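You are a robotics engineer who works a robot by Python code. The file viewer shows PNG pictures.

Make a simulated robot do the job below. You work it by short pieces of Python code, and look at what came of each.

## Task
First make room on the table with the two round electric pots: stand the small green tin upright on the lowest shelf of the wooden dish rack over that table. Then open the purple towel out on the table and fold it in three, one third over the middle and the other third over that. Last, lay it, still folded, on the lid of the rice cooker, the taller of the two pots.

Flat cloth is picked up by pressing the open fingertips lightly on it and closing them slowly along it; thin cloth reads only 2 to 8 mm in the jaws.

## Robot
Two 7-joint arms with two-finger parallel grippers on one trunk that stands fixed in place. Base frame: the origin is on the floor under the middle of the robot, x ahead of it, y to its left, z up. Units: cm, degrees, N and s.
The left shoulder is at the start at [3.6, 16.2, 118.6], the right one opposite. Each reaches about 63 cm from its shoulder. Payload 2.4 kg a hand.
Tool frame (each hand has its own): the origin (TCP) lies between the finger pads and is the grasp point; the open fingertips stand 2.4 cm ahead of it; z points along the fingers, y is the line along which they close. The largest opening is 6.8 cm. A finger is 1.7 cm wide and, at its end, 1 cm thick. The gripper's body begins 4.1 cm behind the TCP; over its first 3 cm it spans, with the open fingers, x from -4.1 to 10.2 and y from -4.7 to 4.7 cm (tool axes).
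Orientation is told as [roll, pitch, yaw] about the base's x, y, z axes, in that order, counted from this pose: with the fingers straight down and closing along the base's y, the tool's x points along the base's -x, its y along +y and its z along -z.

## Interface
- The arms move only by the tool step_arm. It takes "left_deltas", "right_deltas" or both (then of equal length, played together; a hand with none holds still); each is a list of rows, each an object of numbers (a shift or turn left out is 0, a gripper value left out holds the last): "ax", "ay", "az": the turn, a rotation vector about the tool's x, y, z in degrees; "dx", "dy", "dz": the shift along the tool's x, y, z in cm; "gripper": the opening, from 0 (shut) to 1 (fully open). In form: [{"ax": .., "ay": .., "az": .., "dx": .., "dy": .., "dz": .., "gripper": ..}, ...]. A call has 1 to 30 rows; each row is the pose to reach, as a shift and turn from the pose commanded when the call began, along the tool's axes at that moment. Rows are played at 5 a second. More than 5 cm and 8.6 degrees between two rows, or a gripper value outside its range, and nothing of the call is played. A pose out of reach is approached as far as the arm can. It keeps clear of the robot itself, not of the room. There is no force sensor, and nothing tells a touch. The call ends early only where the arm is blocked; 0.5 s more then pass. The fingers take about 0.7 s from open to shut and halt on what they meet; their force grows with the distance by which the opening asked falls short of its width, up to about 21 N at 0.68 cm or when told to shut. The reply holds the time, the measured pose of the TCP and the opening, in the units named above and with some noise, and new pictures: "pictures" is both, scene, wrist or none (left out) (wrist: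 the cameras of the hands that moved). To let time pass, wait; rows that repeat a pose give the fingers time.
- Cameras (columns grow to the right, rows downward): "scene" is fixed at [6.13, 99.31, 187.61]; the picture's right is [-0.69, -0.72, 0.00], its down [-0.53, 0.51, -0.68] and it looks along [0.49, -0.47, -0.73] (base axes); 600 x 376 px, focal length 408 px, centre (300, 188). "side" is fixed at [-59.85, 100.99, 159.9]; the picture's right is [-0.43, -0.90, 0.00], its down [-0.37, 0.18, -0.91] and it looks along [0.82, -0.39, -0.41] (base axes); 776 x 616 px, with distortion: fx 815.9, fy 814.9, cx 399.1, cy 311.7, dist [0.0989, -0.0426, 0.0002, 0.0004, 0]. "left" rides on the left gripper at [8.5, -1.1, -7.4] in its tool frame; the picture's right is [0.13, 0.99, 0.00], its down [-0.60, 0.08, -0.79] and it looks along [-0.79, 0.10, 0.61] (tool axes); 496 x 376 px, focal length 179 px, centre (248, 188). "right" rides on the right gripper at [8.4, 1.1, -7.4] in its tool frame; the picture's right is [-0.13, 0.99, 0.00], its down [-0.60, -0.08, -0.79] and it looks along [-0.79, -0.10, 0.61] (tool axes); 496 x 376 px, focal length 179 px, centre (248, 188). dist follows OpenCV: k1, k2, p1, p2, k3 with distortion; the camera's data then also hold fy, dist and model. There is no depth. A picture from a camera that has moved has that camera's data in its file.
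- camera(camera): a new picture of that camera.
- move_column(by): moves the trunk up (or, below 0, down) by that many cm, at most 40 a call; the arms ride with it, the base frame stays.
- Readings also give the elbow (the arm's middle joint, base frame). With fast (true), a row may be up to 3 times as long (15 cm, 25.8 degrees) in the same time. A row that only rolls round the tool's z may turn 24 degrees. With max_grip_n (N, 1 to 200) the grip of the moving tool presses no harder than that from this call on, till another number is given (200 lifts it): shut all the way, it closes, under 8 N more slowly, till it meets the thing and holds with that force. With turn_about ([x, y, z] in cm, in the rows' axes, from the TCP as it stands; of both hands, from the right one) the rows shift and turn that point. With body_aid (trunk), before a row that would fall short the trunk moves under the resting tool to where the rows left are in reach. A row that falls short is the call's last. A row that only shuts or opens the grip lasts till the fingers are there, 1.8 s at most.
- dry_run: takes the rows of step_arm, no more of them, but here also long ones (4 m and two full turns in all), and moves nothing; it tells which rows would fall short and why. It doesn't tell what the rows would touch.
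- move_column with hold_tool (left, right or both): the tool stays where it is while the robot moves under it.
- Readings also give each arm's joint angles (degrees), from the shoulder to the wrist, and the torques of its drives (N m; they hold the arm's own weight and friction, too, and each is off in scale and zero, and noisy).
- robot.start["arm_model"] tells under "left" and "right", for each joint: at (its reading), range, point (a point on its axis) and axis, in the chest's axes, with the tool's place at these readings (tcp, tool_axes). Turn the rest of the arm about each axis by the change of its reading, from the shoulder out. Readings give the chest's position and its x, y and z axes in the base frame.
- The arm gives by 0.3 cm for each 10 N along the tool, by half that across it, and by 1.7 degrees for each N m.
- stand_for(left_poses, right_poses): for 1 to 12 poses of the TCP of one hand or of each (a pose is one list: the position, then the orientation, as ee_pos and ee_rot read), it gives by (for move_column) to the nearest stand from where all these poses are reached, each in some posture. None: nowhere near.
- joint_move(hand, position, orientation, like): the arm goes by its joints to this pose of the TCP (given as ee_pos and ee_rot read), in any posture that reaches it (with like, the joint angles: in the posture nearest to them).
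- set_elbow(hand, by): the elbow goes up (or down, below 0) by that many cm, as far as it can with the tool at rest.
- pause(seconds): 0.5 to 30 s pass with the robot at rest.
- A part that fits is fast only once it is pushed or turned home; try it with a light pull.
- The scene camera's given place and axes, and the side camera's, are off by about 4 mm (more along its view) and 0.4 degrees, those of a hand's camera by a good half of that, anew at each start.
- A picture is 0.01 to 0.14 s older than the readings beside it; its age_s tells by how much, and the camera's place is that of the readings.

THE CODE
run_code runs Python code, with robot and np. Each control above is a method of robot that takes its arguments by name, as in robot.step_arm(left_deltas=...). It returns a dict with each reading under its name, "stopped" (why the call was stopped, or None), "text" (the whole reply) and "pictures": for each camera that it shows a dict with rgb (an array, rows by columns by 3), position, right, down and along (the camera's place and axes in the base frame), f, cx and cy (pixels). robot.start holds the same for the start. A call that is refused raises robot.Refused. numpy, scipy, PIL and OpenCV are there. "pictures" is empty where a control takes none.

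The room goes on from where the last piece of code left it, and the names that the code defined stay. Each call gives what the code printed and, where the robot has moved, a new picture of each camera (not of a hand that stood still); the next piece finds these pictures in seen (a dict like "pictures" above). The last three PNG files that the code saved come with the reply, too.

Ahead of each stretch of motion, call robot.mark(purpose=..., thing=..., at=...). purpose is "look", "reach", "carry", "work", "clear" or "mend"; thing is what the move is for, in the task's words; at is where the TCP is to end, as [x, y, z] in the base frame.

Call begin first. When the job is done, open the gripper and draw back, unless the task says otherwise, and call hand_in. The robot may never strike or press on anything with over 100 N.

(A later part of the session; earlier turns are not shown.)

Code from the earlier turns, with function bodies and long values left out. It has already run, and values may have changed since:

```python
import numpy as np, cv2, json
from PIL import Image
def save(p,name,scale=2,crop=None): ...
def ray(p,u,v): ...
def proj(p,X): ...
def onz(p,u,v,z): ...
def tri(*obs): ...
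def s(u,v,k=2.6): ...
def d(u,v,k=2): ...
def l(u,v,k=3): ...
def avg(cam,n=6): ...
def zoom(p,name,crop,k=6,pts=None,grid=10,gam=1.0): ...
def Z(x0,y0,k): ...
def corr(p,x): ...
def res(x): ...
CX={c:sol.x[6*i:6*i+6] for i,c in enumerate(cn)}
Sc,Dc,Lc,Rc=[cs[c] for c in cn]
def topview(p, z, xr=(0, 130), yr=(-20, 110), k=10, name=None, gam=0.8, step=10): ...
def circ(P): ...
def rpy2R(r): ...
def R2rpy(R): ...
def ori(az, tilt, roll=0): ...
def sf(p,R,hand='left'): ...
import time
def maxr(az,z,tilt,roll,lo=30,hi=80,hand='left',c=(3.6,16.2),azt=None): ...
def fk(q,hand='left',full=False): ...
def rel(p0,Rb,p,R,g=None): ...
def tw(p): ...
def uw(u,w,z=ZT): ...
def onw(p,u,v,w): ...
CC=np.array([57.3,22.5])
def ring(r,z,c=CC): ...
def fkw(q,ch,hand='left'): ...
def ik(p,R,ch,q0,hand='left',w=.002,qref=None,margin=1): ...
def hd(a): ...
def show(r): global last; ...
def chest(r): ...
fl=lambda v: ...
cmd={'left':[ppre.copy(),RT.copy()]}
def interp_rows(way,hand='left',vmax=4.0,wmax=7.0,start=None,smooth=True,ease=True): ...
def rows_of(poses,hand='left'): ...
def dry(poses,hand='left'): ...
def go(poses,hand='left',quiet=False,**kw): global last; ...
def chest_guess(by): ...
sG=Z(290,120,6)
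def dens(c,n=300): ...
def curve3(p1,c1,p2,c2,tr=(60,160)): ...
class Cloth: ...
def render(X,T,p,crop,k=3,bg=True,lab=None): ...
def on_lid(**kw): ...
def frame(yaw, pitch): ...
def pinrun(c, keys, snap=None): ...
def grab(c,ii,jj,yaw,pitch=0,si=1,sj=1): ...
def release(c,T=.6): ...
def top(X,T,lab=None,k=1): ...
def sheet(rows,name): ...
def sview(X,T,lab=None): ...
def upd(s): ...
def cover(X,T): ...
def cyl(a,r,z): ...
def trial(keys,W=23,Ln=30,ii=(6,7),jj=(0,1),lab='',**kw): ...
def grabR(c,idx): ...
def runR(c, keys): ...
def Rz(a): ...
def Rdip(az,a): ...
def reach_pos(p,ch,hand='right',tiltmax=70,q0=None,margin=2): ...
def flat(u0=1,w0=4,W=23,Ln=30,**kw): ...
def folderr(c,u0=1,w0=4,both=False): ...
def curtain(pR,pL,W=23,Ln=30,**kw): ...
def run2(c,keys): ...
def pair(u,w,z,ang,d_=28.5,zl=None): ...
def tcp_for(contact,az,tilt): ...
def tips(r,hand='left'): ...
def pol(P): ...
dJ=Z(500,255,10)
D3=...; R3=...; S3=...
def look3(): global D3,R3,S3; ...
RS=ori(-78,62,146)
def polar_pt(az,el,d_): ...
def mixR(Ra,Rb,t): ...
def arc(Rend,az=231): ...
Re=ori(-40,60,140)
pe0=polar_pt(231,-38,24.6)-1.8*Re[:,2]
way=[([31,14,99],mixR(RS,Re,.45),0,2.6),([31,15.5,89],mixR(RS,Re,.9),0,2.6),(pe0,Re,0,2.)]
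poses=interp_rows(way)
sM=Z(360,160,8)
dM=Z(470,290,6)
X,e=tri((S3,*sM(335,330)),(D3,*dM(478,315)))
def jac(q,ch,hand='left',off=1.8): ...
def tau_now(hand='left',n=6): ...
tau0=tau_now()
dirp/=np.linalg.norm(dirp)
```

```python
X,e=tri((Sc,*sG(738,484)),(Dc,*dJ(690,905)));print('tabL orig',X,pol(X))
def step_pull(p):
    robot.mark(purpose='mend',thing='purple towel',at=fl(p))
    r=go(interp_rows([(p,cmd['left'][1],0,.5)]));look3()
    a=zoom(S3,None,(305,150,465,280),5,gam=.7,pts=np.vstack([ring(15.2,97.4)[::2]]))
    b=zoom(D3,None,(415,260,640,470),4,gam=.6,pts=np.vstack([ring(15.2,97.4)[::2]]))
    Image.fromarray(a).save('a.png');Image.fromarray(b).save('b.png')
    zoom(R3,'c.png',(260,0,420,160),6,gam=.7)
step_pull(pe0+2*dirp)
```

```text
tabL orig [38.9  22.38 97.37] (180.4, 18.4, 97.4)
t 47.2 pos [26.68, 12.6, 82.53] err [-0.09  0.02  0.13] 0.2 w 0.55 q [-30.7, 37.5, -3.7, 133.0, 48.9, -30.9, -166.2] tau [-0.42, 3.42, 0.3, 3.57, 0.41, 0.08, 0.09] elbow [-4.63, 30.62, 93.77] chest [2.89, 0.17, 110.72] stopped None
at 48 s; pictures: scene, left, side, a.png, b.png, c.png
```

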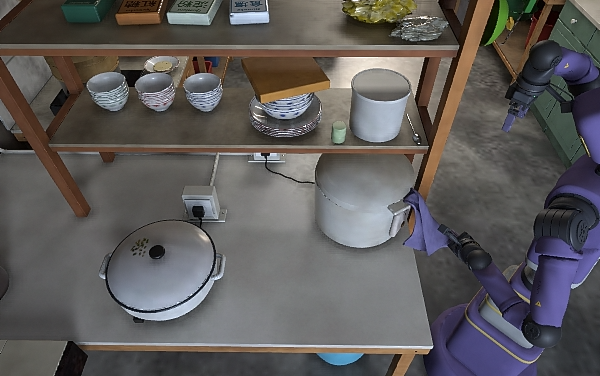

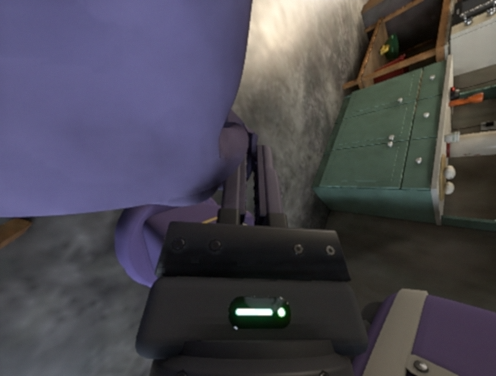

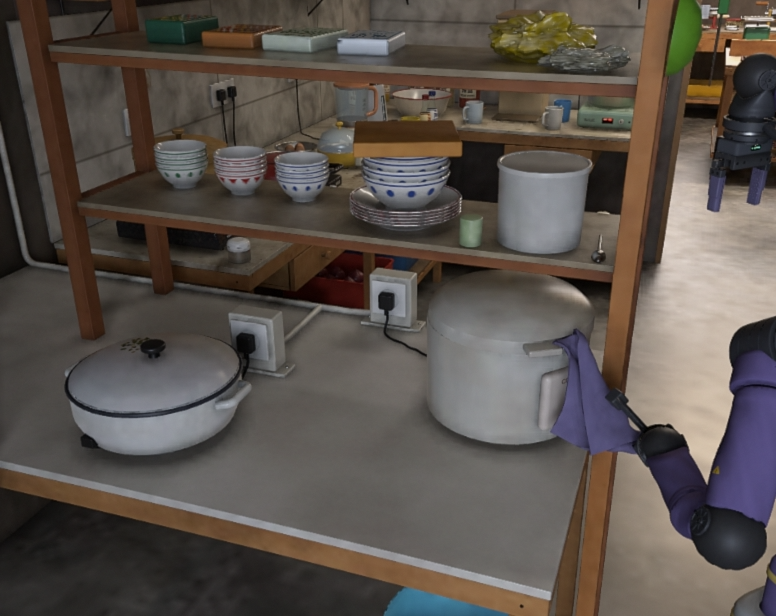

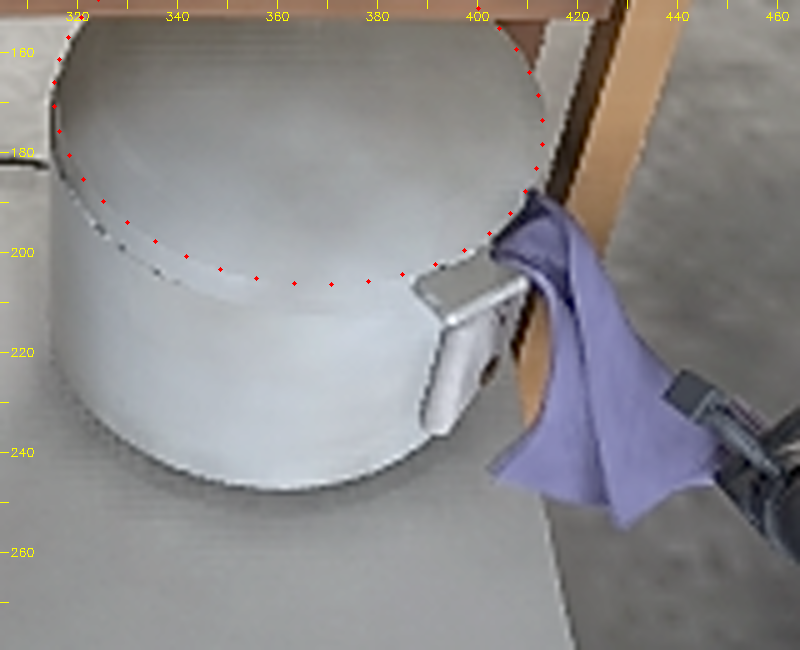

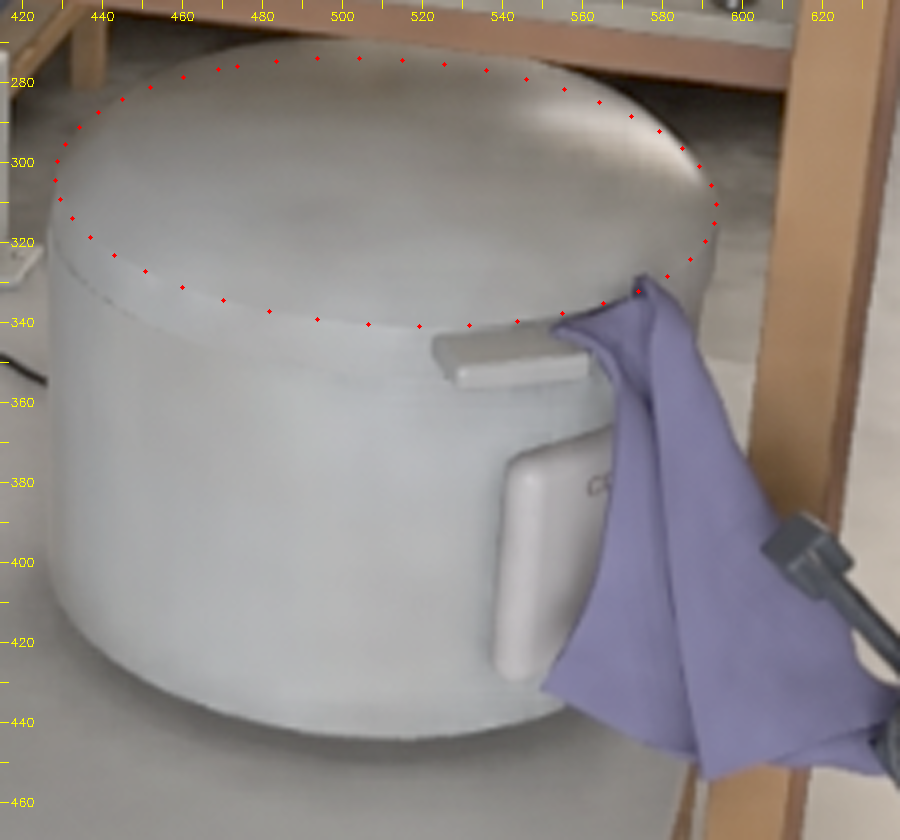

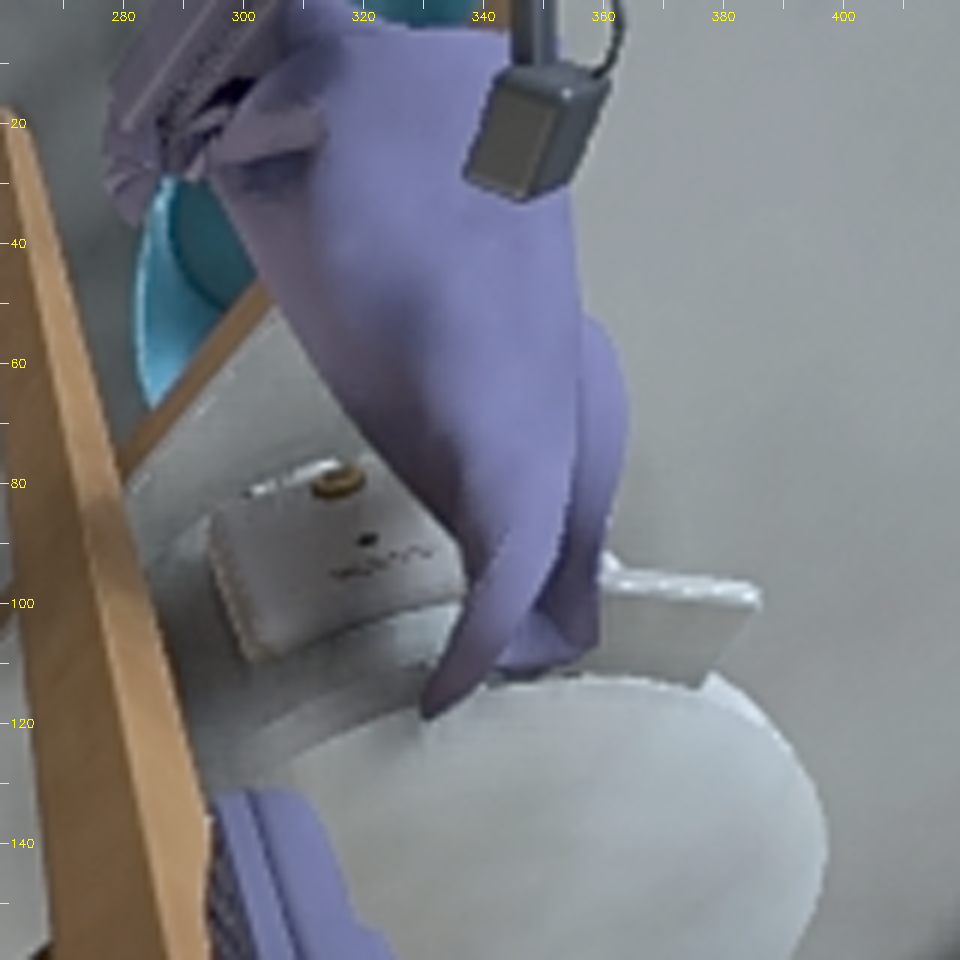

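```python
step_pull(pe0+3.5*dirp)
```

```text
t 49.2 pos [25.58, 12.01, 81.84] err [0.04 0.06 0.01] 0.2 w 0.61 q [-32.8, 39.4, -7.0, 133.4, 43.1, -26.7, -161.8] tau [-0.55, 3.3, 0.39, 3.64, 0.38, 0.25, 0.08] elbow [-4.85, 30.88, 94.68] chest [2.79, 0.11, 110.78] stopped None
at 51 s; pictures: scene, left, side, a.png, b.png, c.png
```

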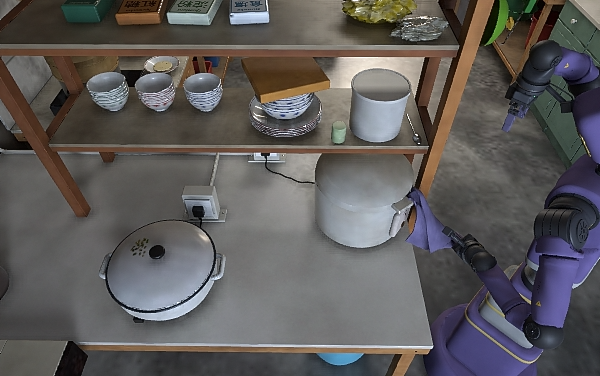

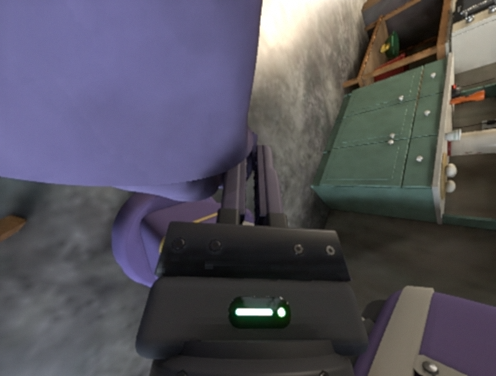

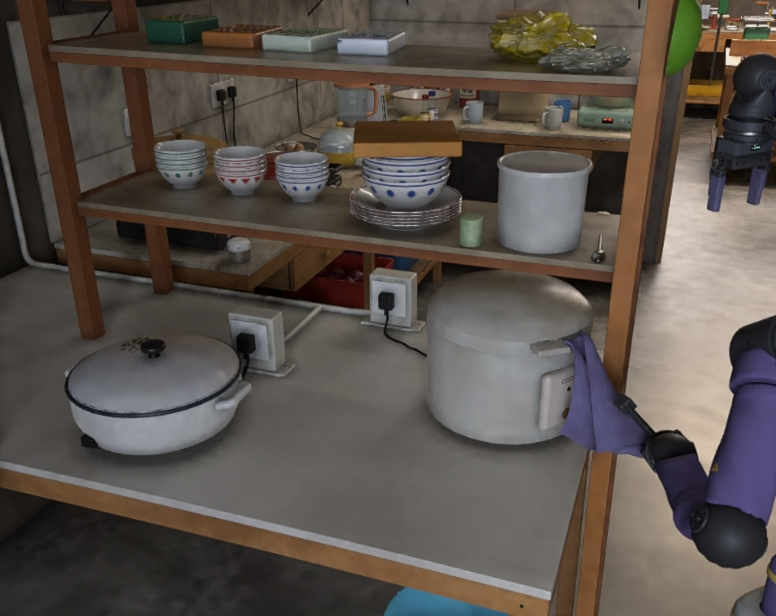

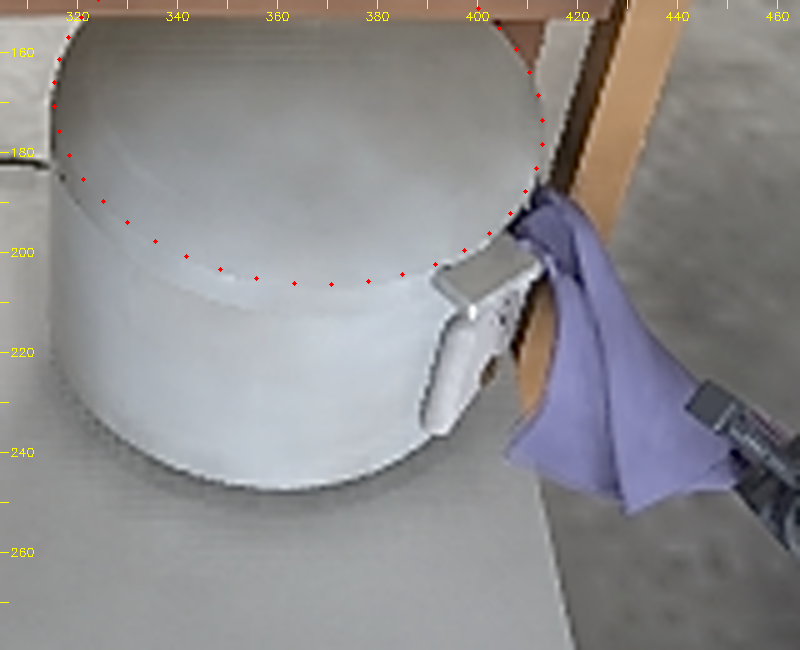

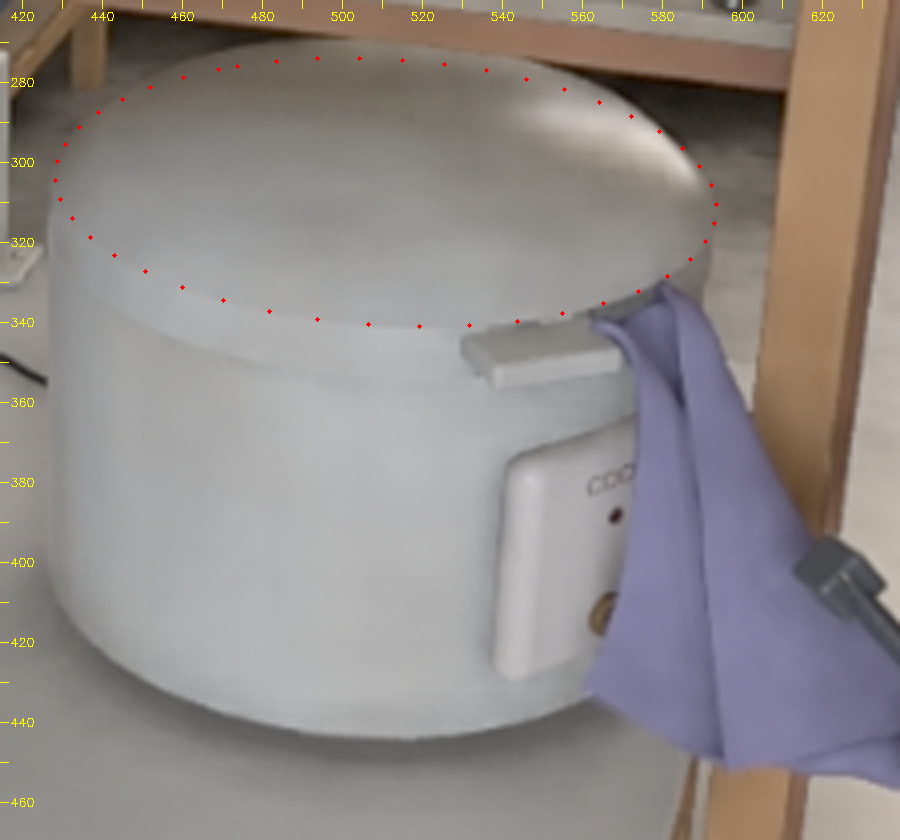

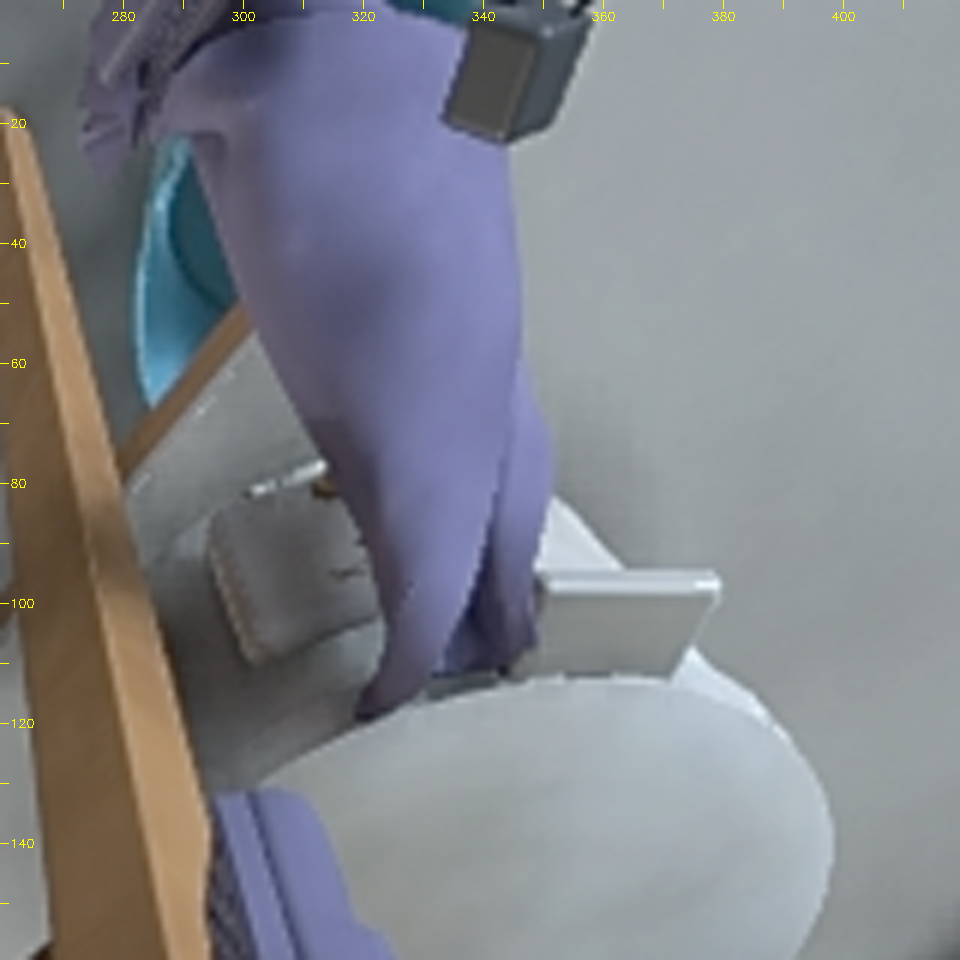

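```python
step_pull(pe0+5*dirp)
```

```text
t 51.8 pos [24.27, 11.32, 81.22] err [-0.03  0.   -0.04] 0.2 w 0.6 q [-34.6, 41.7, -10.8, 133.6, 34.9, -22.6, -154.6] tau [0.21, 3.3, 1.43, 4.51, 0.15, 0.98, -0.01] elbow [-5.42, 31.68, 95.04] chest [2.76, 0.09, 110.79] stopped None
at 53 s; pictures: scene, left, side, a.png, b.png, c.png
```

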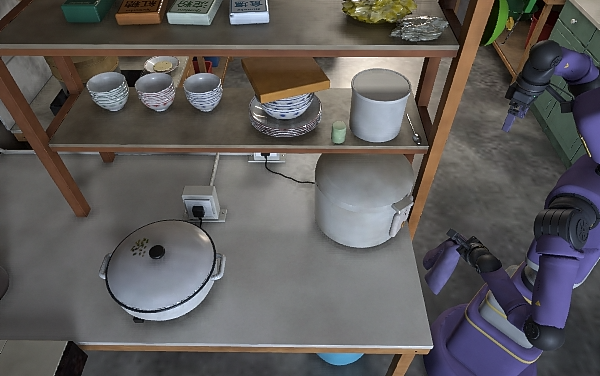

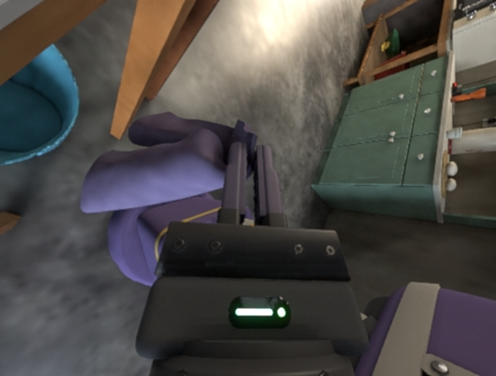

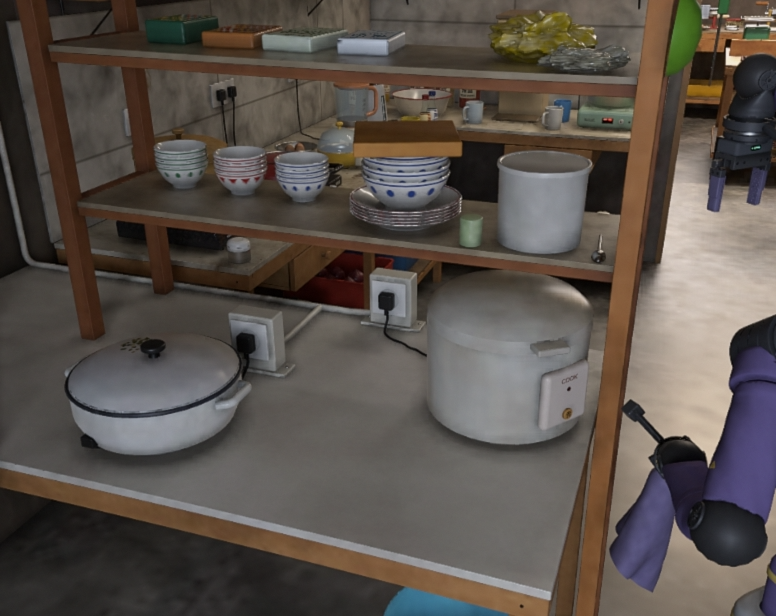

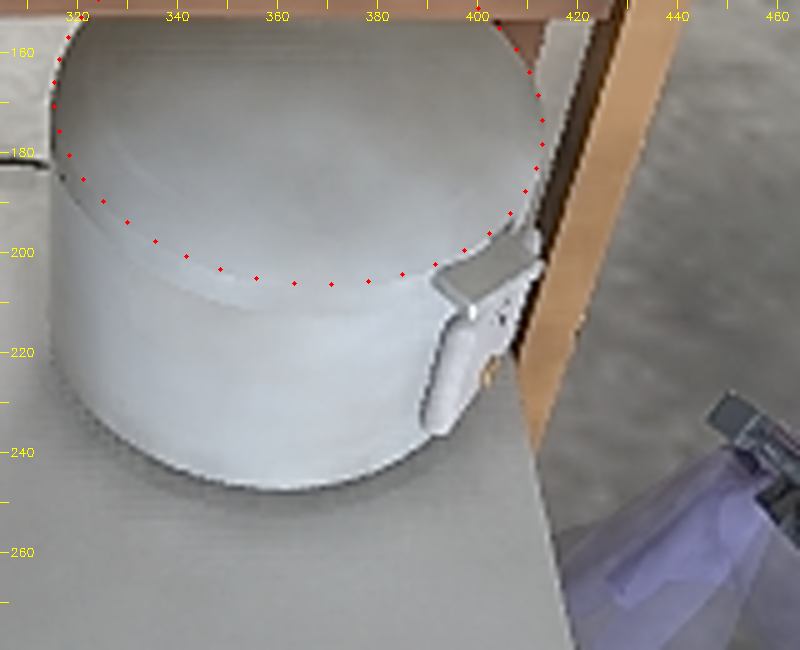

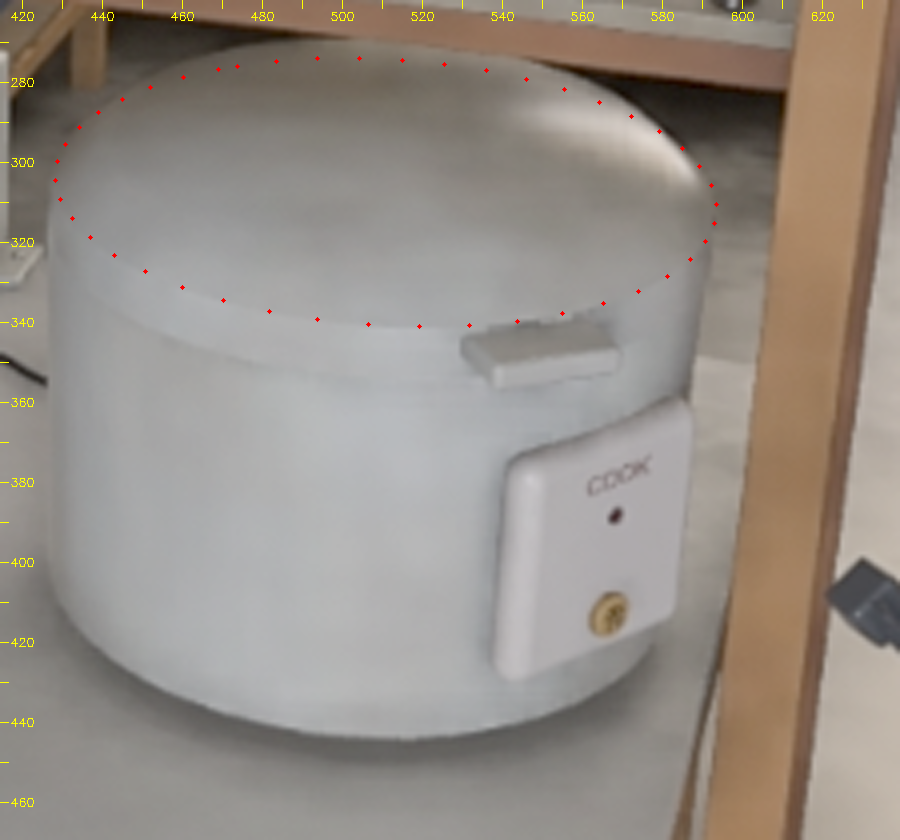

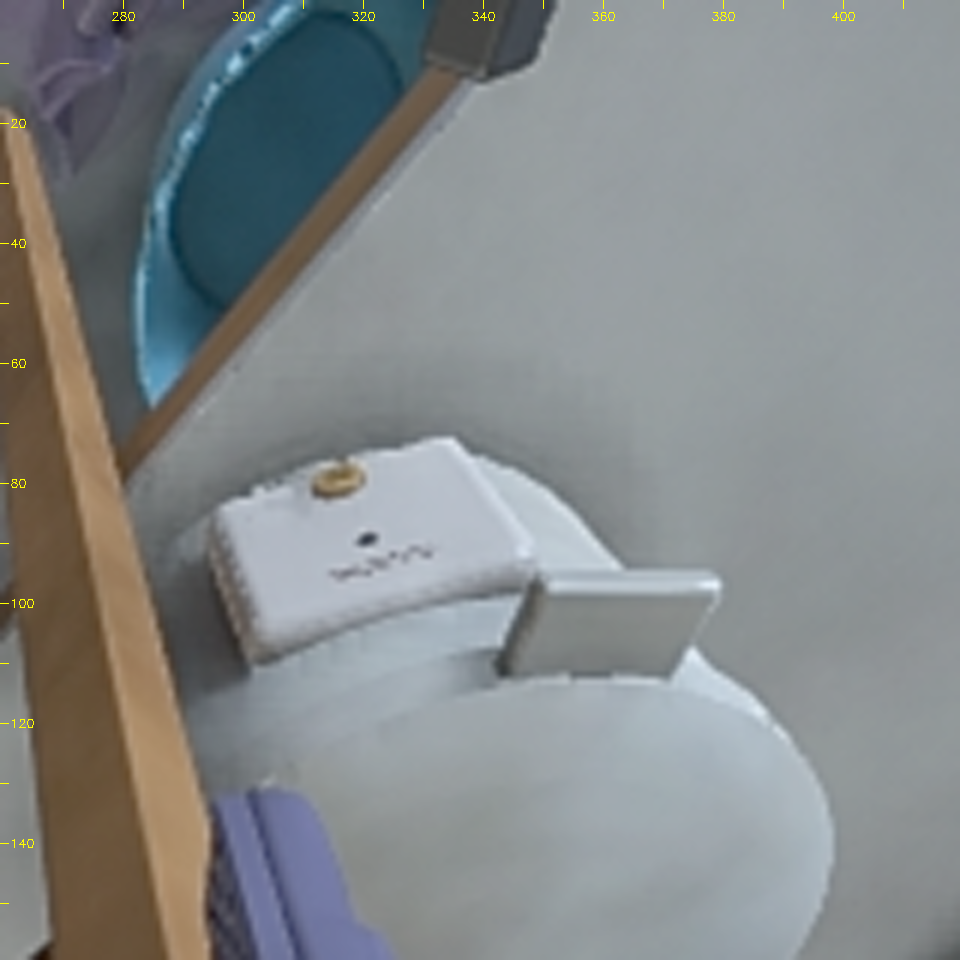

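```python
S3=corr(avg('scene',1),CX['S']);time.sleep(2);look3();L3=corr(avg('left',3),CX['L'])
zoom(S3,'a.png',(400,215,500,315),10,gam=.6)
zoom(D3,'b.png',(590,420,730,616),6,gam=.6)
zoom(L3,'c.png',(50,80,330,300),5,gam=.6)
X,e=tri((S3,305+470/5,150+312/5),(D3,415+497/4,260+370/4));print(X,pol(X))
```

```text
[39.19 28.35 97.08] (162.1, 19.0, 97.1)
at 61 s; pictures: a.png, b.png, c.png
```

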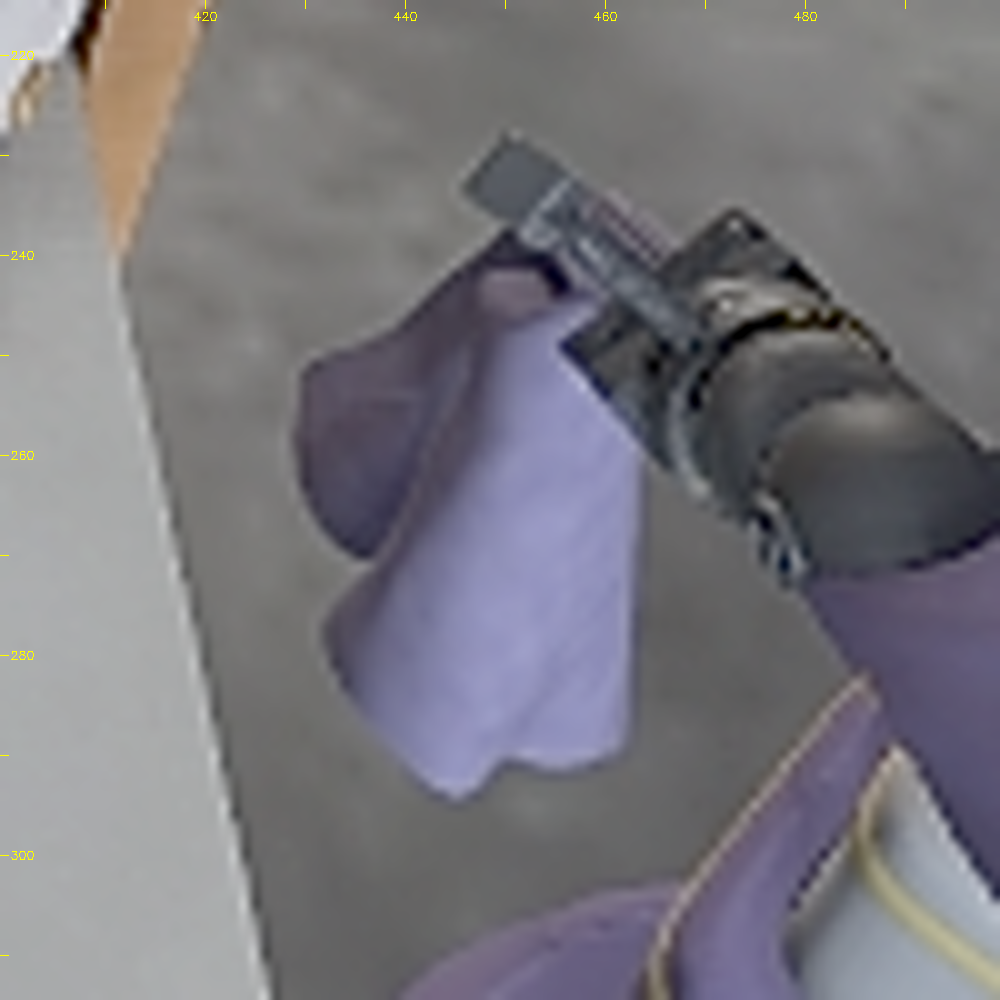

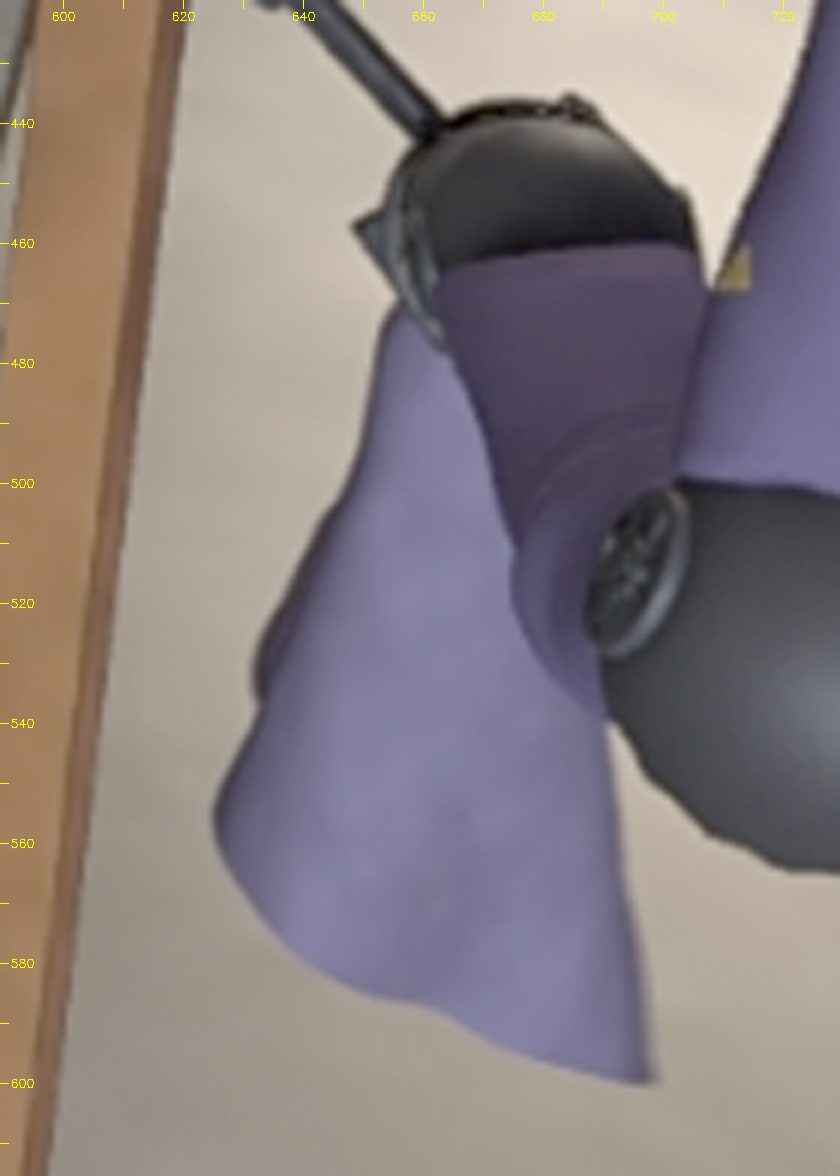

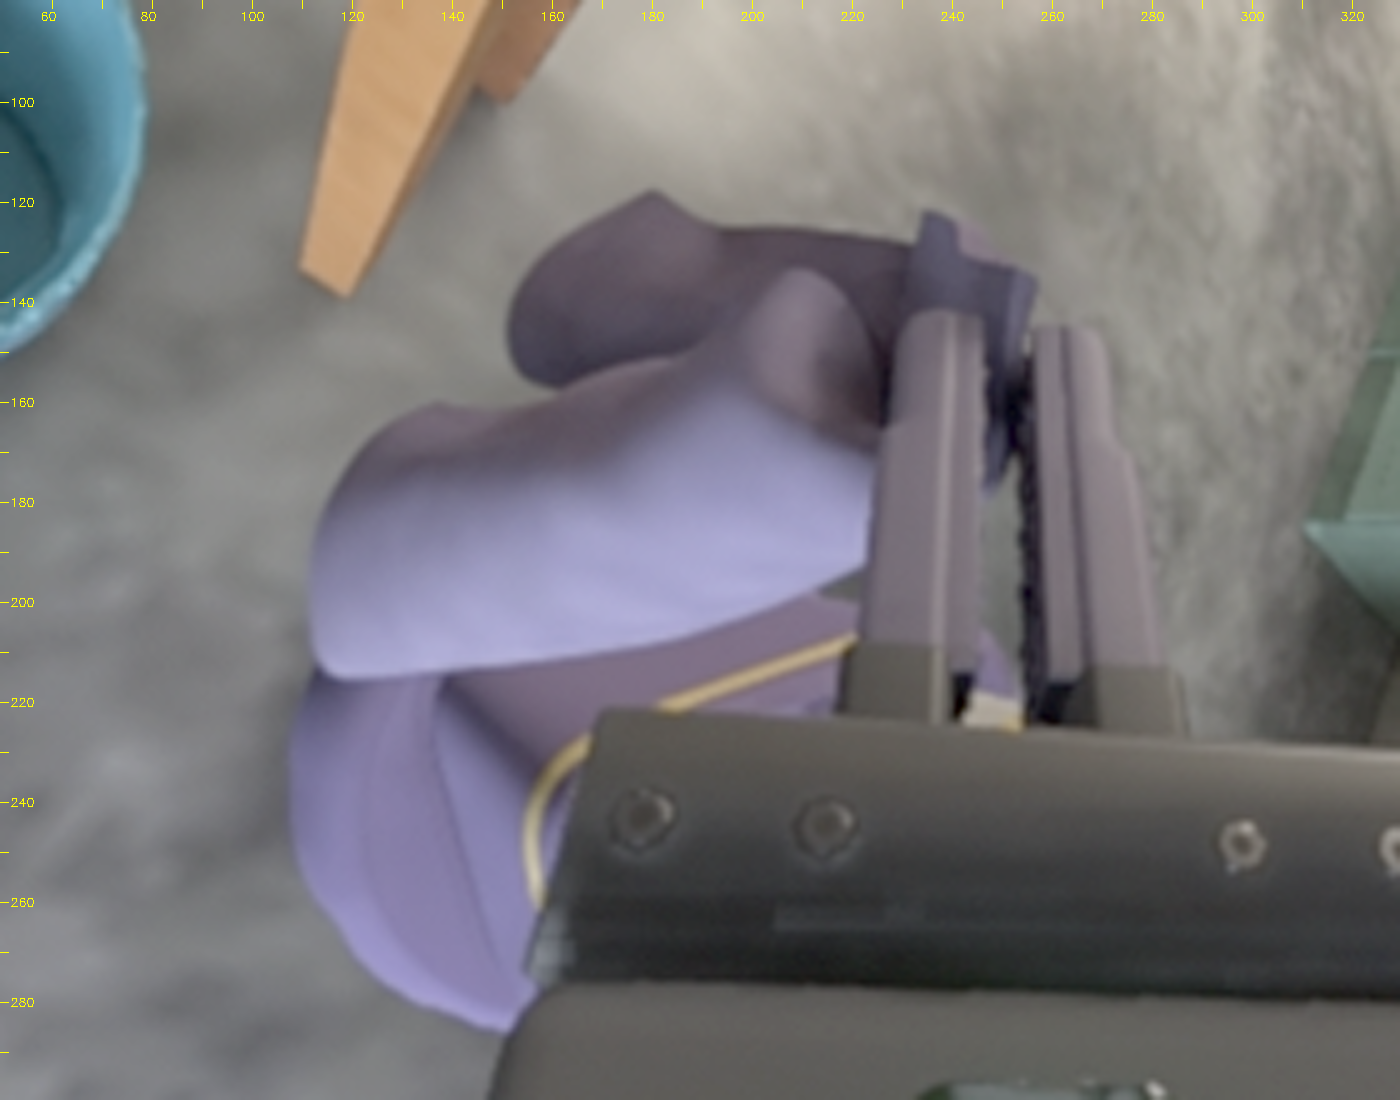

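```python
qn=np.array(last['left_joint angles']);c_=chest(last)
pH=np.array([31,35,113.]);RH=ori(-45,66,180)
def path_show(qa,qb,c_,hand='left',n=9):
    for t_ in np.linspace(0,1,n):
        T,A,pts=fkw(qa+(qb-qa)*t_,c_,hand);print(' ',round(t_,2),'tcp',T.round(),'z',A[:,2],'x',A[:,0],'elb',pts[3].round(),'wr',pts[5].round())
for q0 in [[20,70,-20,100,-70,60,20],[40,45,0,100,-60,80,0],[10,85,20,100,-80,50,10]]:
    q,e,a=ik(pH,RH,c_,q0);print(q.round(),round(e,2),round(a,1),fkw(q,c_)[2][3])
q,e,a=ik(pH,RH,c_,[20,70,-20,100,-70,60,20]);path_show(qn,q,c_)
for p,R in [(uw(19,8,98),ori(-15,60,180)),(uw(20,27,77.5),ori(-15,45,180)),(uw(20,27,77.5),ori(0,45,180))]:
    for by in [-8,-18]:
        q2,e,a=ik(p,R,chest_guess(by),q);print(by,p,q2.round(),round(e,1),round(a,1))
```

```text
[ 21.  63.  44.  95. -70.  99. -32.] 0.0 0.0 [  8.58  38.3  102.35]
[ 30.  59.  43.  95. -75. 105. -30.] 0.0 0.0 [ 10.53  37.5  101.52]
[ 11.  67.  48.  95. -65.  93. -34.] 0.0 0.0 [  6.79  38.93 103.42]
  0.0 tcp [24. 11. 81.] z [ 0.66 -0.56 -0.5 ] x [0.71 0.24 0.67] elb [-5. 32. 95.] wr [13. 20. 90.]
  0.12 tcp [31. 16. 87.] z [ 0.87 -0.45 -0.21] x [0.39 0.35 0.85] elb [-3. 33. 95.] wr [17. 24. 91.]
  0.25 tcp [35. 20. 95.] z [ 0.89 -0.45  0.11] x [0.07 0.38 0.92] elb [-1. 34. 95.] wr [21. 27. 93.]
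  0.38 tcp [ 36.  21. 102.] z [ 0.76 -0.55  0.33] x [-0.14  0.36  0.92] elb [ 2. 35. 96.] wr [24. 30. 97.]
  0.5 tcp [ 35.  22. 107.] z [ 0.6  -0.71  0.37] x [-0.24  0.28  0.93] elb [ 4. 36. 96.] wr [ 26.  34. 101.]
  0.62 tcp [ 34.  23. 110.] z [ 0.49 -0.84  0.24] x [-0.25  0.13  0.96] elb [ 6. 36. 98.] wr [ 26.  37. 106.]
  0.75 tcp [ 34.  26. 111.] z [ 0.48 -0.88  0.02] x [-0.16 -0.07  0.98] elb [ 7. 37. 99.] wr [ 26.  40. 111.]
  0.88 tcp [ 33.  30. 112.] z [ 0.55 -0.8  -0.22] x [ 0.02 -0.25  0.97] elb [  8.  38. 101.] wr [ 24.  43. 116.]
  1.0 tcp [ 31.  35. 113.] z [ 0.65 -0.65 -0.41] x [ 0.29 -0.29  0.91] elb [  9.  38. 102.] wr [ 20.  46. 120.]
-8 [31.19 50.73 98.  ] [  3.  55.  55.  71. -93.  85. -56.] 0.0 0.0
-18 [31.19 50.73 98.  ] [ 13.  67.  60.  72. -93.  96. -44.] 0.0 0.0
-8 [45.33 38.   77.5 ] [  31.   35.    6.   50. -115.   53.  -56.] 0.0 0.0
-18 [45.33 38.   77.5 ] [  26.   45.   11.   79. -117.   67.  -33.] 0.0 0.0
-8 [45.33 38.   77.5 ] [  24.   31.   10.   63. -134.   48.  -30.] 0.0 0.0
-18 [45.33 38.   77.5 ] [  23.   40.   13.   88. -135.   66.  -13.] 0.0 0.0
at 61 s; pictures: none, as the robot has not moved
```

```python
out=[]
for x,y in [(26,34),(28,34),(30,35),(26,37)]:
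  for az in [-30,-45,-60]:
    for tilt in [55,70]:
      for q0 in [[-10,80,50,105,-50,70,-30],[10,65,45,100,-70,90,-30]]:
        p=np.array([x,y,112.]);R=ori(az,tilt,180);q,e,a=ik(p,R,c_,q0)
        if e>.05: continue
        dmin=1e9
        for t_ in np.linspace(0,1,13):
            T,A,pts=fkw(qn+(q-qn)*t_,c_);dmin=min(dmin,np.linalg.norm((T+2.4*A[:,2])[:2]-CC))
        out.append((round(dmin,1),x,y,az,tilt,q.round().tolist()))
for o in sorted(out,reverse=True)[:14]: print(o)
```

```text
(np.float64(21.8), 26, 34, -30, 55, [6.0, 61.0, 65.0, 116.0, -77.0, 106.0, -11.0])
(np.float64(21.8), 26, 34, -30, 55, [-15.0, 65.0, 77.0, 116.0, -71.0, 95.0, -14.0])
(np.float64(21.7), 28, 34, -30, 55, [7.0, 63.0, 60.0, 114.0, -78.0, 101.0, -13.0])
(np.float64(21.5), 28, 34, -30, 55, [-14.0, 67.0, 72.0, 114.0, -73.0, 91.0, -15.0])
(np.float64(21.5), 26, 34, -30, 70, [-17.0, 55.0, 78.0, 119.0, -68.0, 83.0, -21.0])
(np.float64(21.4), 26, 34, -30, 70, [5.0, 51.0, 70.0, 119.0, -75.0, 98.0, -16.0])
(np.float64(21.3), 28, 34, -30, 70, [6.0, 53.0, 64.0, 117.0, -77.0, 93.0, -17.0])
(np.float64(21.2), 28, 34, -30, 70, [-17.0, 58.0, 73.0, 117.0, -69.0, 79.0, -22.0])
(np.float64(21.2), 26, 37, -30, 55, [6.0, 63.0, 66.0, 108.0, -78.0, 108.0, -18.0])
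(np.float64(21.2), 26, 37, -30, 55, [-15.0, 66.0, 77.0, 108.0, -72.0, 98.0, -21.0])
(np.float64(21.1), 26, 34, -45, 55, [8.0, 65.0, 60.0, 106.0, -67.0, 108.0, -25.0])
(np.float64(21.1), 26, 34, -45, 55, [-13.0, 68.0, 71.0, 106.0, -62.0, 99.0, -29.0])
(np.float64(21.0), 30, 35, -30, 55, [7.0, 66.0, 54.0, 109.0, -79.0, 97.0, -16.0])
(np.float64(21.0), 26, 37, -30, 70, [-17.0, 57.0, 79.0, 110.0, -67.0, 86.0, -27.0])
at 61 s; pictures: none, as the robot has not moved
```

```python
out=[]
for x,y in [(22,40),(24,44),(28,44),(20,36)]:
  for az in [-10,-30,-50]:
    for tilt in [45,65]:
      for q0 in [[-45,85,70,105,-50,70,-30],[-20,70,80,100,-70,90,-30],[-55,100,70,110,-20,70,-30]]:
        p=np.array([x,y,111.]);R=ori(az,tilt,180);q,e,a=ik(p,R,c_,q0)
        if e>.05 or q[5]<0: continue
        dmin=1e9
        for t_ in np.linspace(0,1,13):
            T,A,pts=fkw(qn+(q-qn)*t_,c_);dmin=min(dmin,np.linalg.norm((T+2.4*A[:,2])[:2]-CC))
        out.append((float(round(dmin,1)),x,y,az,tilt,q.round().tolist()))
out.sort(reverse=True)
for o in out[:12]: print(o)
path_show(qn,np.array(out[0][-1]),c_)
```

```text
(24.0, 24, 44, -10, 65, [-62.0, 53.0, 102.0, 106.0, -63.0, 65.0, -31.0])
(24.0, 22, 40, -10, 65, [-60.0, 46.0, 104.0, 120.0, -63.0, 65.0, -23.0])
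(23.9, 20, 36, -10, 65, [-57.0, 40.0, 107.0, 132.0, -64.0, 67.0, -16.0])
(23.6, 24, 44, -30, 65, [-56.0, 63.0, 98.0, 88.0, -50.0, 84.0, -50.0])
(23.6, 20, 36, -30, 65, [-55.0, 47.0, 103.0, 117.0, -49.0, 79.0, -37.0])
(23.5, 28, 44, -10, 65, [-60.0, 61.0, 97.0, 104.0, -67.0, 61.0, -27.0])
(23.5, 22, 40, -10, 45, [-59.0, 60.0, 111.0, 115.0, -73.0, 90.0, -11.0])
(23.5, 22, 40, -30, 65, [-56.0, 55.0, 100.0, 104.0, -50.0, 81.0, -43.0])
(23.5, 20, 36, -10, 45, [-57.0, 55.0, 114.0, 127.0, -69.0, 91.0, -3.0])
(23.3, 24, 44, -10, 45, [-60.0, 66.0, 108.0, 101.0, -75.0, 89.0, -19.0])
(23.3, 20, 36, -30, 45, [-55.0, 59.0, 110.0, 116.0, -60.0, 97.0, -24.0])
(23.2, 28, 44, -30, 65, [-54.0, 70.0, 93.0, 84.0, -52.0, 79.0, -51.0])
  0.0 tcp [24. 11. 81.] z [ 0.66 -0.56 -0.5 ] x [0.71 0.24 0.67] elb [-5. 32. 95.] wr [13. 20. 90.]
  0.12 tcp [29. 19. 84.] z [ 0.86 -0.35 -0.36] x [0.48 0.35 0.81] elb [-6. 33. 96.] wr [14. 25. 90.]
  0.25 tcp [31. 26. 89.] z [ 0.96 -0.24 -0.17] x [0.25 0.35 0.9 ] elb [-6. 33. 98.] wr [15. 30. 92.]
  0.38 tcp [32. 30. 95.] z [ 0.97 -0.23 -0.01] x [0.08 0.29 0.95] elb [-6. 34. 99.] wr [16. 34. 95.]
  0.5 tcp [ 31.  34. 100.] z [ 0.95 -0.3   0.06] x [-0.    0.2   0.98] elb [ -7.  35. 100.] wr [15. 38. 99.]
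  0.62 tcp [ 30.  36. 103.] z [ 0.93 -0.37  0.02] x [0.01 0.09 1.  ] elb [ -7.  36. 102.] wr [ 15.  42. 103.]
  0.75 tcp [ 28.  38. 106.] z [ 0.92 -0.39 -0.11] x [ 0.11 -0.02  0.99] elb [ -7.  36. 104.] wr [ 13.  44. 108.]
  0.88 tcp [ 26.  41. 108.] z [ 0.91 -0.31 -0.27] x [ 0.26 -0.09  0.96] elb [ -7.  36. 105.] wr [ 11.  46. 113.]
  1.0 tcp [ 24.  45. 111.] z [ 0.9  -0.14 -0.42] x [ 0.42 -0.08  0.91] elb [ -7.  37. 106.] wr [  9.  47. 118.]
at 61 s; pictures: none, as the robot has not moved
```

```python
pH=np.array([30,35,113.]);RH=ori(-45,66,180)
qH,e,a=ik(pH,RH,c_,[10,67,48,95,-65,93,-34]);print(qH.round())
p1=np.array([27,21,108.])
for az,tilt,rl in [(-55,105,150),(-60,95,150),(-65,85,150)]:
    R1=ori(az,tilt,rl);poses=interp_rows([([25,15,93],mixR(Re,R1,.5),0,3.5),(p1,R1,0,3.5)])
    qq=qn.copy()
    for p,R,g in poses: qq,e,a=ik(p,R,c_,qq)
    print(az,tilt,rl,qq.round(),round(e,1),dry(poses)[:140]);path_show(qq,qH,c_,n=6)
```

```text
[ 10.  66.  51.  97. -65.  95. -33.]
-55 105 150 [-61.  61.  56. 132.   8.  42. -81.] 0.0 every row is in reach
  0.0 tcp [ 27.  21. 108.] z [ 0.55 -0.79  0.26] x [0.28 0.47 0.84] elb [ -4.  38. 105.] wr [ 18.  34. 104.]
  0.2 tcp [ 27.  22. 110.] z [ 0.42 -0.88  0.2 ] x [0.17 0.3  0.94] elb [ -2.  38. 104.] wr [ 20.  36. 106.]
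  0.4 tcp [ 27.  23. 110.] z [ 0.37 -0.93  0.05] x [0.09 0.09 0.99] elb [ -0.  38. 103.] wr [ 21.  39. 110.]
  0.6 tcp [ 28.  26. 111.] z [ 0.42 -0.9  -0.14] x [ 0.08 -0.11  0.99] elb [  2.  39. 102.] wr [ 21.  41. 113.]
  0.8 tcp [ 29.  30. 112.] z [ 0.52 -0.8  -0.3 ] x [ 0.15 -0.26  0.96] elb [  4.  39. 102.] wr [ 21.  43. 117.]
  1.0 tcp [ 30.  35. 113.] z [ 0.65 -0.65 -0.41] x [ 0.29 -0.29  0.91] elb [  7.  39. 103.] wr [ 19.  46. 120.]
-60 95 150 [-58.  62.  62. 130.  -9.  45. -59.] 0.0 every row is in reach
  0.0 tcp [ 27.  21. 108.] z [ 0.5  -0.86  0.09] x [0.4  0.32 0.86] elb [ -3.  38. 105.] wr [ 19.  35. 107.]
  0.2 tcp [ 27.  23. 109.] z [ 0.44 -0.9   0.01] x [0.29 0.16 0.94] elb [ -2.  38. 104.] wr [ 20.  37. 109.]
  0.4 tcp [ 28.  25. 110.] z [ 0.44 -0.89 -0.1 ] x [ 0.21 -0.01  0.98] elb [  0.  39. 103.] wr [ 21.  40. 112.]
  0.6 tcp [ 29.  28. 111.] z [ 0.49 -0.84 -0.22] x [ 0.18 -0.15  0.97] elb [  2.  39. 102.] wr [ 21.  42. 114.]
  0.8 tcp [ 30.  31. 112.] z [ 0.56 -0.76 -0.33] x [ 0.21 -0.25  0.94] elb [  5.  39. 102.] wr [ 20.  44. 117.]
  1.0 tcp [ 30.  35. 113.] z [ 0.65 -0.65 -0.41] x [ 0.29 -0.29  0.91] elb [  7.  39. 103.] wr [ 19.  46. 120.]
-65 85 150 [-54.  66.  66. 127. -22.  53. -43.] 0.0 every row is in reach
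  0.0 tcp [ 27.  21. 108.] z [ 0.42 -0.9  -0.09] x [0.49 0.14 0.86] elb [ -2.  39. 106.] wr [ 20.  36. 109.]
  0.2 tcp [ 28.  23. 109.] z [ 0.43 -0.89 -0.16] x [0.38 0.02 0.92] elb [ -0.  39. 104.] wr [ 21.  38. 112.]
  0.4 tcp [ 29.  26. 110.] z [ 0.47 -0.85 -0.23] x [ 0.31 -0.09  0.95] elb [  1.  39. 103.] wr [ 21.  40. 114.]
  0.6 tcp [ 29.  29. 111.] z [ 0.52 -0.8  -0.3 ] x [ 0.26 -0.19  0.95] elb [  3.  39. 103.] wr [ 21.  42. 116.]
  0.8 tcp [ 30.  32. 112.] z [ 0.59 -0.72 -0.36] x [ 0.26 -0.26  0.93] elb [  5.  39. 103.] wr [ 20.  44. 118.]
  1.0 tcp [ 30.  35. 113.] z [ 0.65 -0.65 -0.41] x [ 0.29 -0.29  0.91] elb [  7.  39. 103.] wr [ 19.  46. 120.]
at 62 s; pictures: scene, side
```

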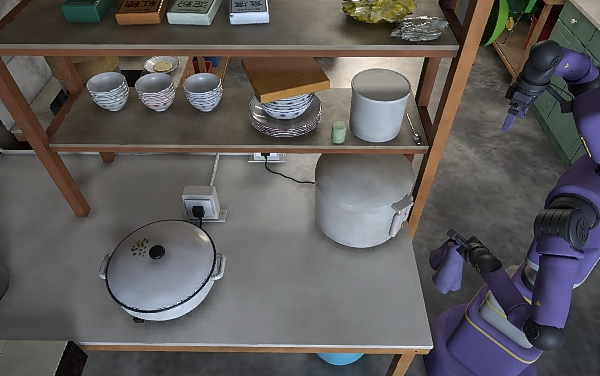

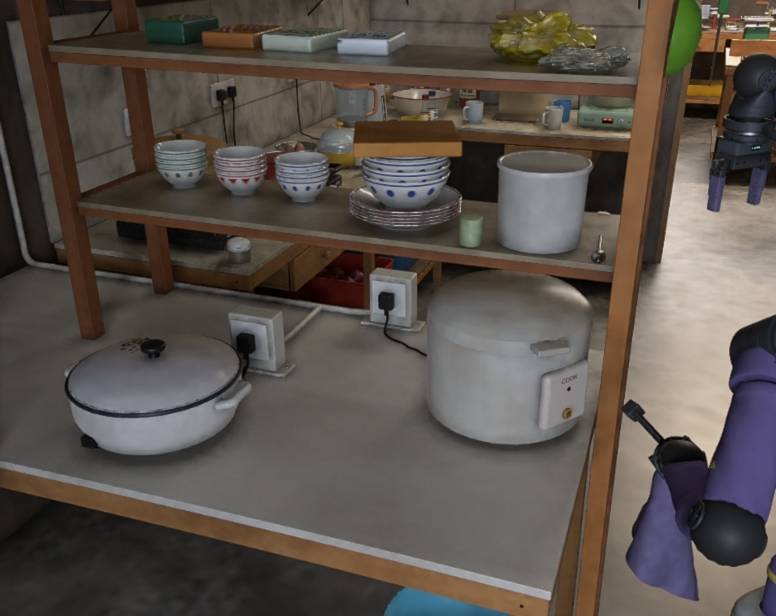

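```python
R1=ori(-60,90,165);p1=np.array([26,22,108.])
q1,e,a=ik(p1,R1,c_,[-52,62,62,130,-15,48,-55]);print(q1.round(),e);path_show(qn,q1,c_,n=7)
```

```text
[-53.  58.  64. 130. -21.  51. -60.] 8.975650463652269e-05
  0.0 tcp [24. 11. 81.] z [ 0.66 -0.56 -0.5 ] x [0.71 0.24 0.67] elb [-5. 32. 95.] wr [13. 20. 90.]
  0.17 tcp [28. 17. 86.] z [ 0.85 -0.42 -0.31] x [0.48 0.39 0.79] elb [-5. 33. 96.] wr [14. 24. 91.]
  0.33 tcp [31. 21. 92.] z [ 0.92 -0.38 -0.08] x [0.26 0.45 0.85] elb [-5. 34. 98.] wr [15. 28. 93.]
  0.5 tcp [31. 23. 98.] z [ 0.89 -0.45  0.11] x [0.12 0.46 0.88] elb [-5. 35. 99.] wr [16. 31. 96.]
  0.67 tcp [ 30.  23. 103.] z [ 0.78 -0.59  0.21] x [0.08 0.42 0.91] elb [ -5.  36. 101.] wr [ 17.  33. 100.]
  0.83 tcp [ 28.  23. 107.] z [ 0.64 -0.75  0.17] x [0.12 0.31 0.94] elb [ -5.  37. 103.] wr [ 18.  35. 104.]
  1.0 tcp [ 26.  22. 108.] z [ 0.5  -0.87  0.  ] x [0.22 0.13 0.97] elb [ -4.  38. 104.] wr [ 18.  36. 108.]
at 62 s; pictures: none, as the robot has not moved
```

```python
R1=ori(-60,95,150);p1=np.array([27,21,108.])
poses=interp_rows([([24.5,14,93],mixR(Re,R1,.6),0,3.5),(p1,R1,0,3.5)]);txt=dry(poses);print(txt)
if 'every row' in txt:
    robot.mark(purpose='carry',thing='purple towel',at=fl(pH))
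    r=go(poses)
    qn=np.array(r['left_joint angles'])
    if qn[5]>0:
        poses=interp_rows([([28.5,28,111.5],mixR(R1,RH,.6),0,3),(pH,RH,0,2.2)]);txt=dry(poses);print(txt)
        if 'every row' in txt: r=go(poses)
    else: path_show(qn,qH,chest(r))
```

```text
every row is in reach
t 64.6 pos [26.78, 20.87, 108.01] err [-0.22 -0.13  0.01] 0.2 w 0.6 q [-48.5, 58.1, 57.2, 131.5, -18.0, 46.6, -50.0] tau [1.1, 3.9, 3.8, 1.52, 0.68, -0.22, -0.01] elbow [-3.65, 37.87, 103.38] chest [2.99, 0.25, 110.86] stopped None
every row is in reach
t 66.6 pos [29.92, 34.97, 112.97] err [-0.08 -0.03 -0.03] 0.5 w 0.59 q [-42.8, 73.0, 84.1, 98.9, -47.4, 78.7, -43.2] tau [1.4, 7.12, 4.24, 0.3, 0.5, -0.89, 0.0] elbow [1.22, 39.92, 107.36] chest [2.92, 0.39, 110.86] stopped None
at 67 s; pictures: scene, left, side
```

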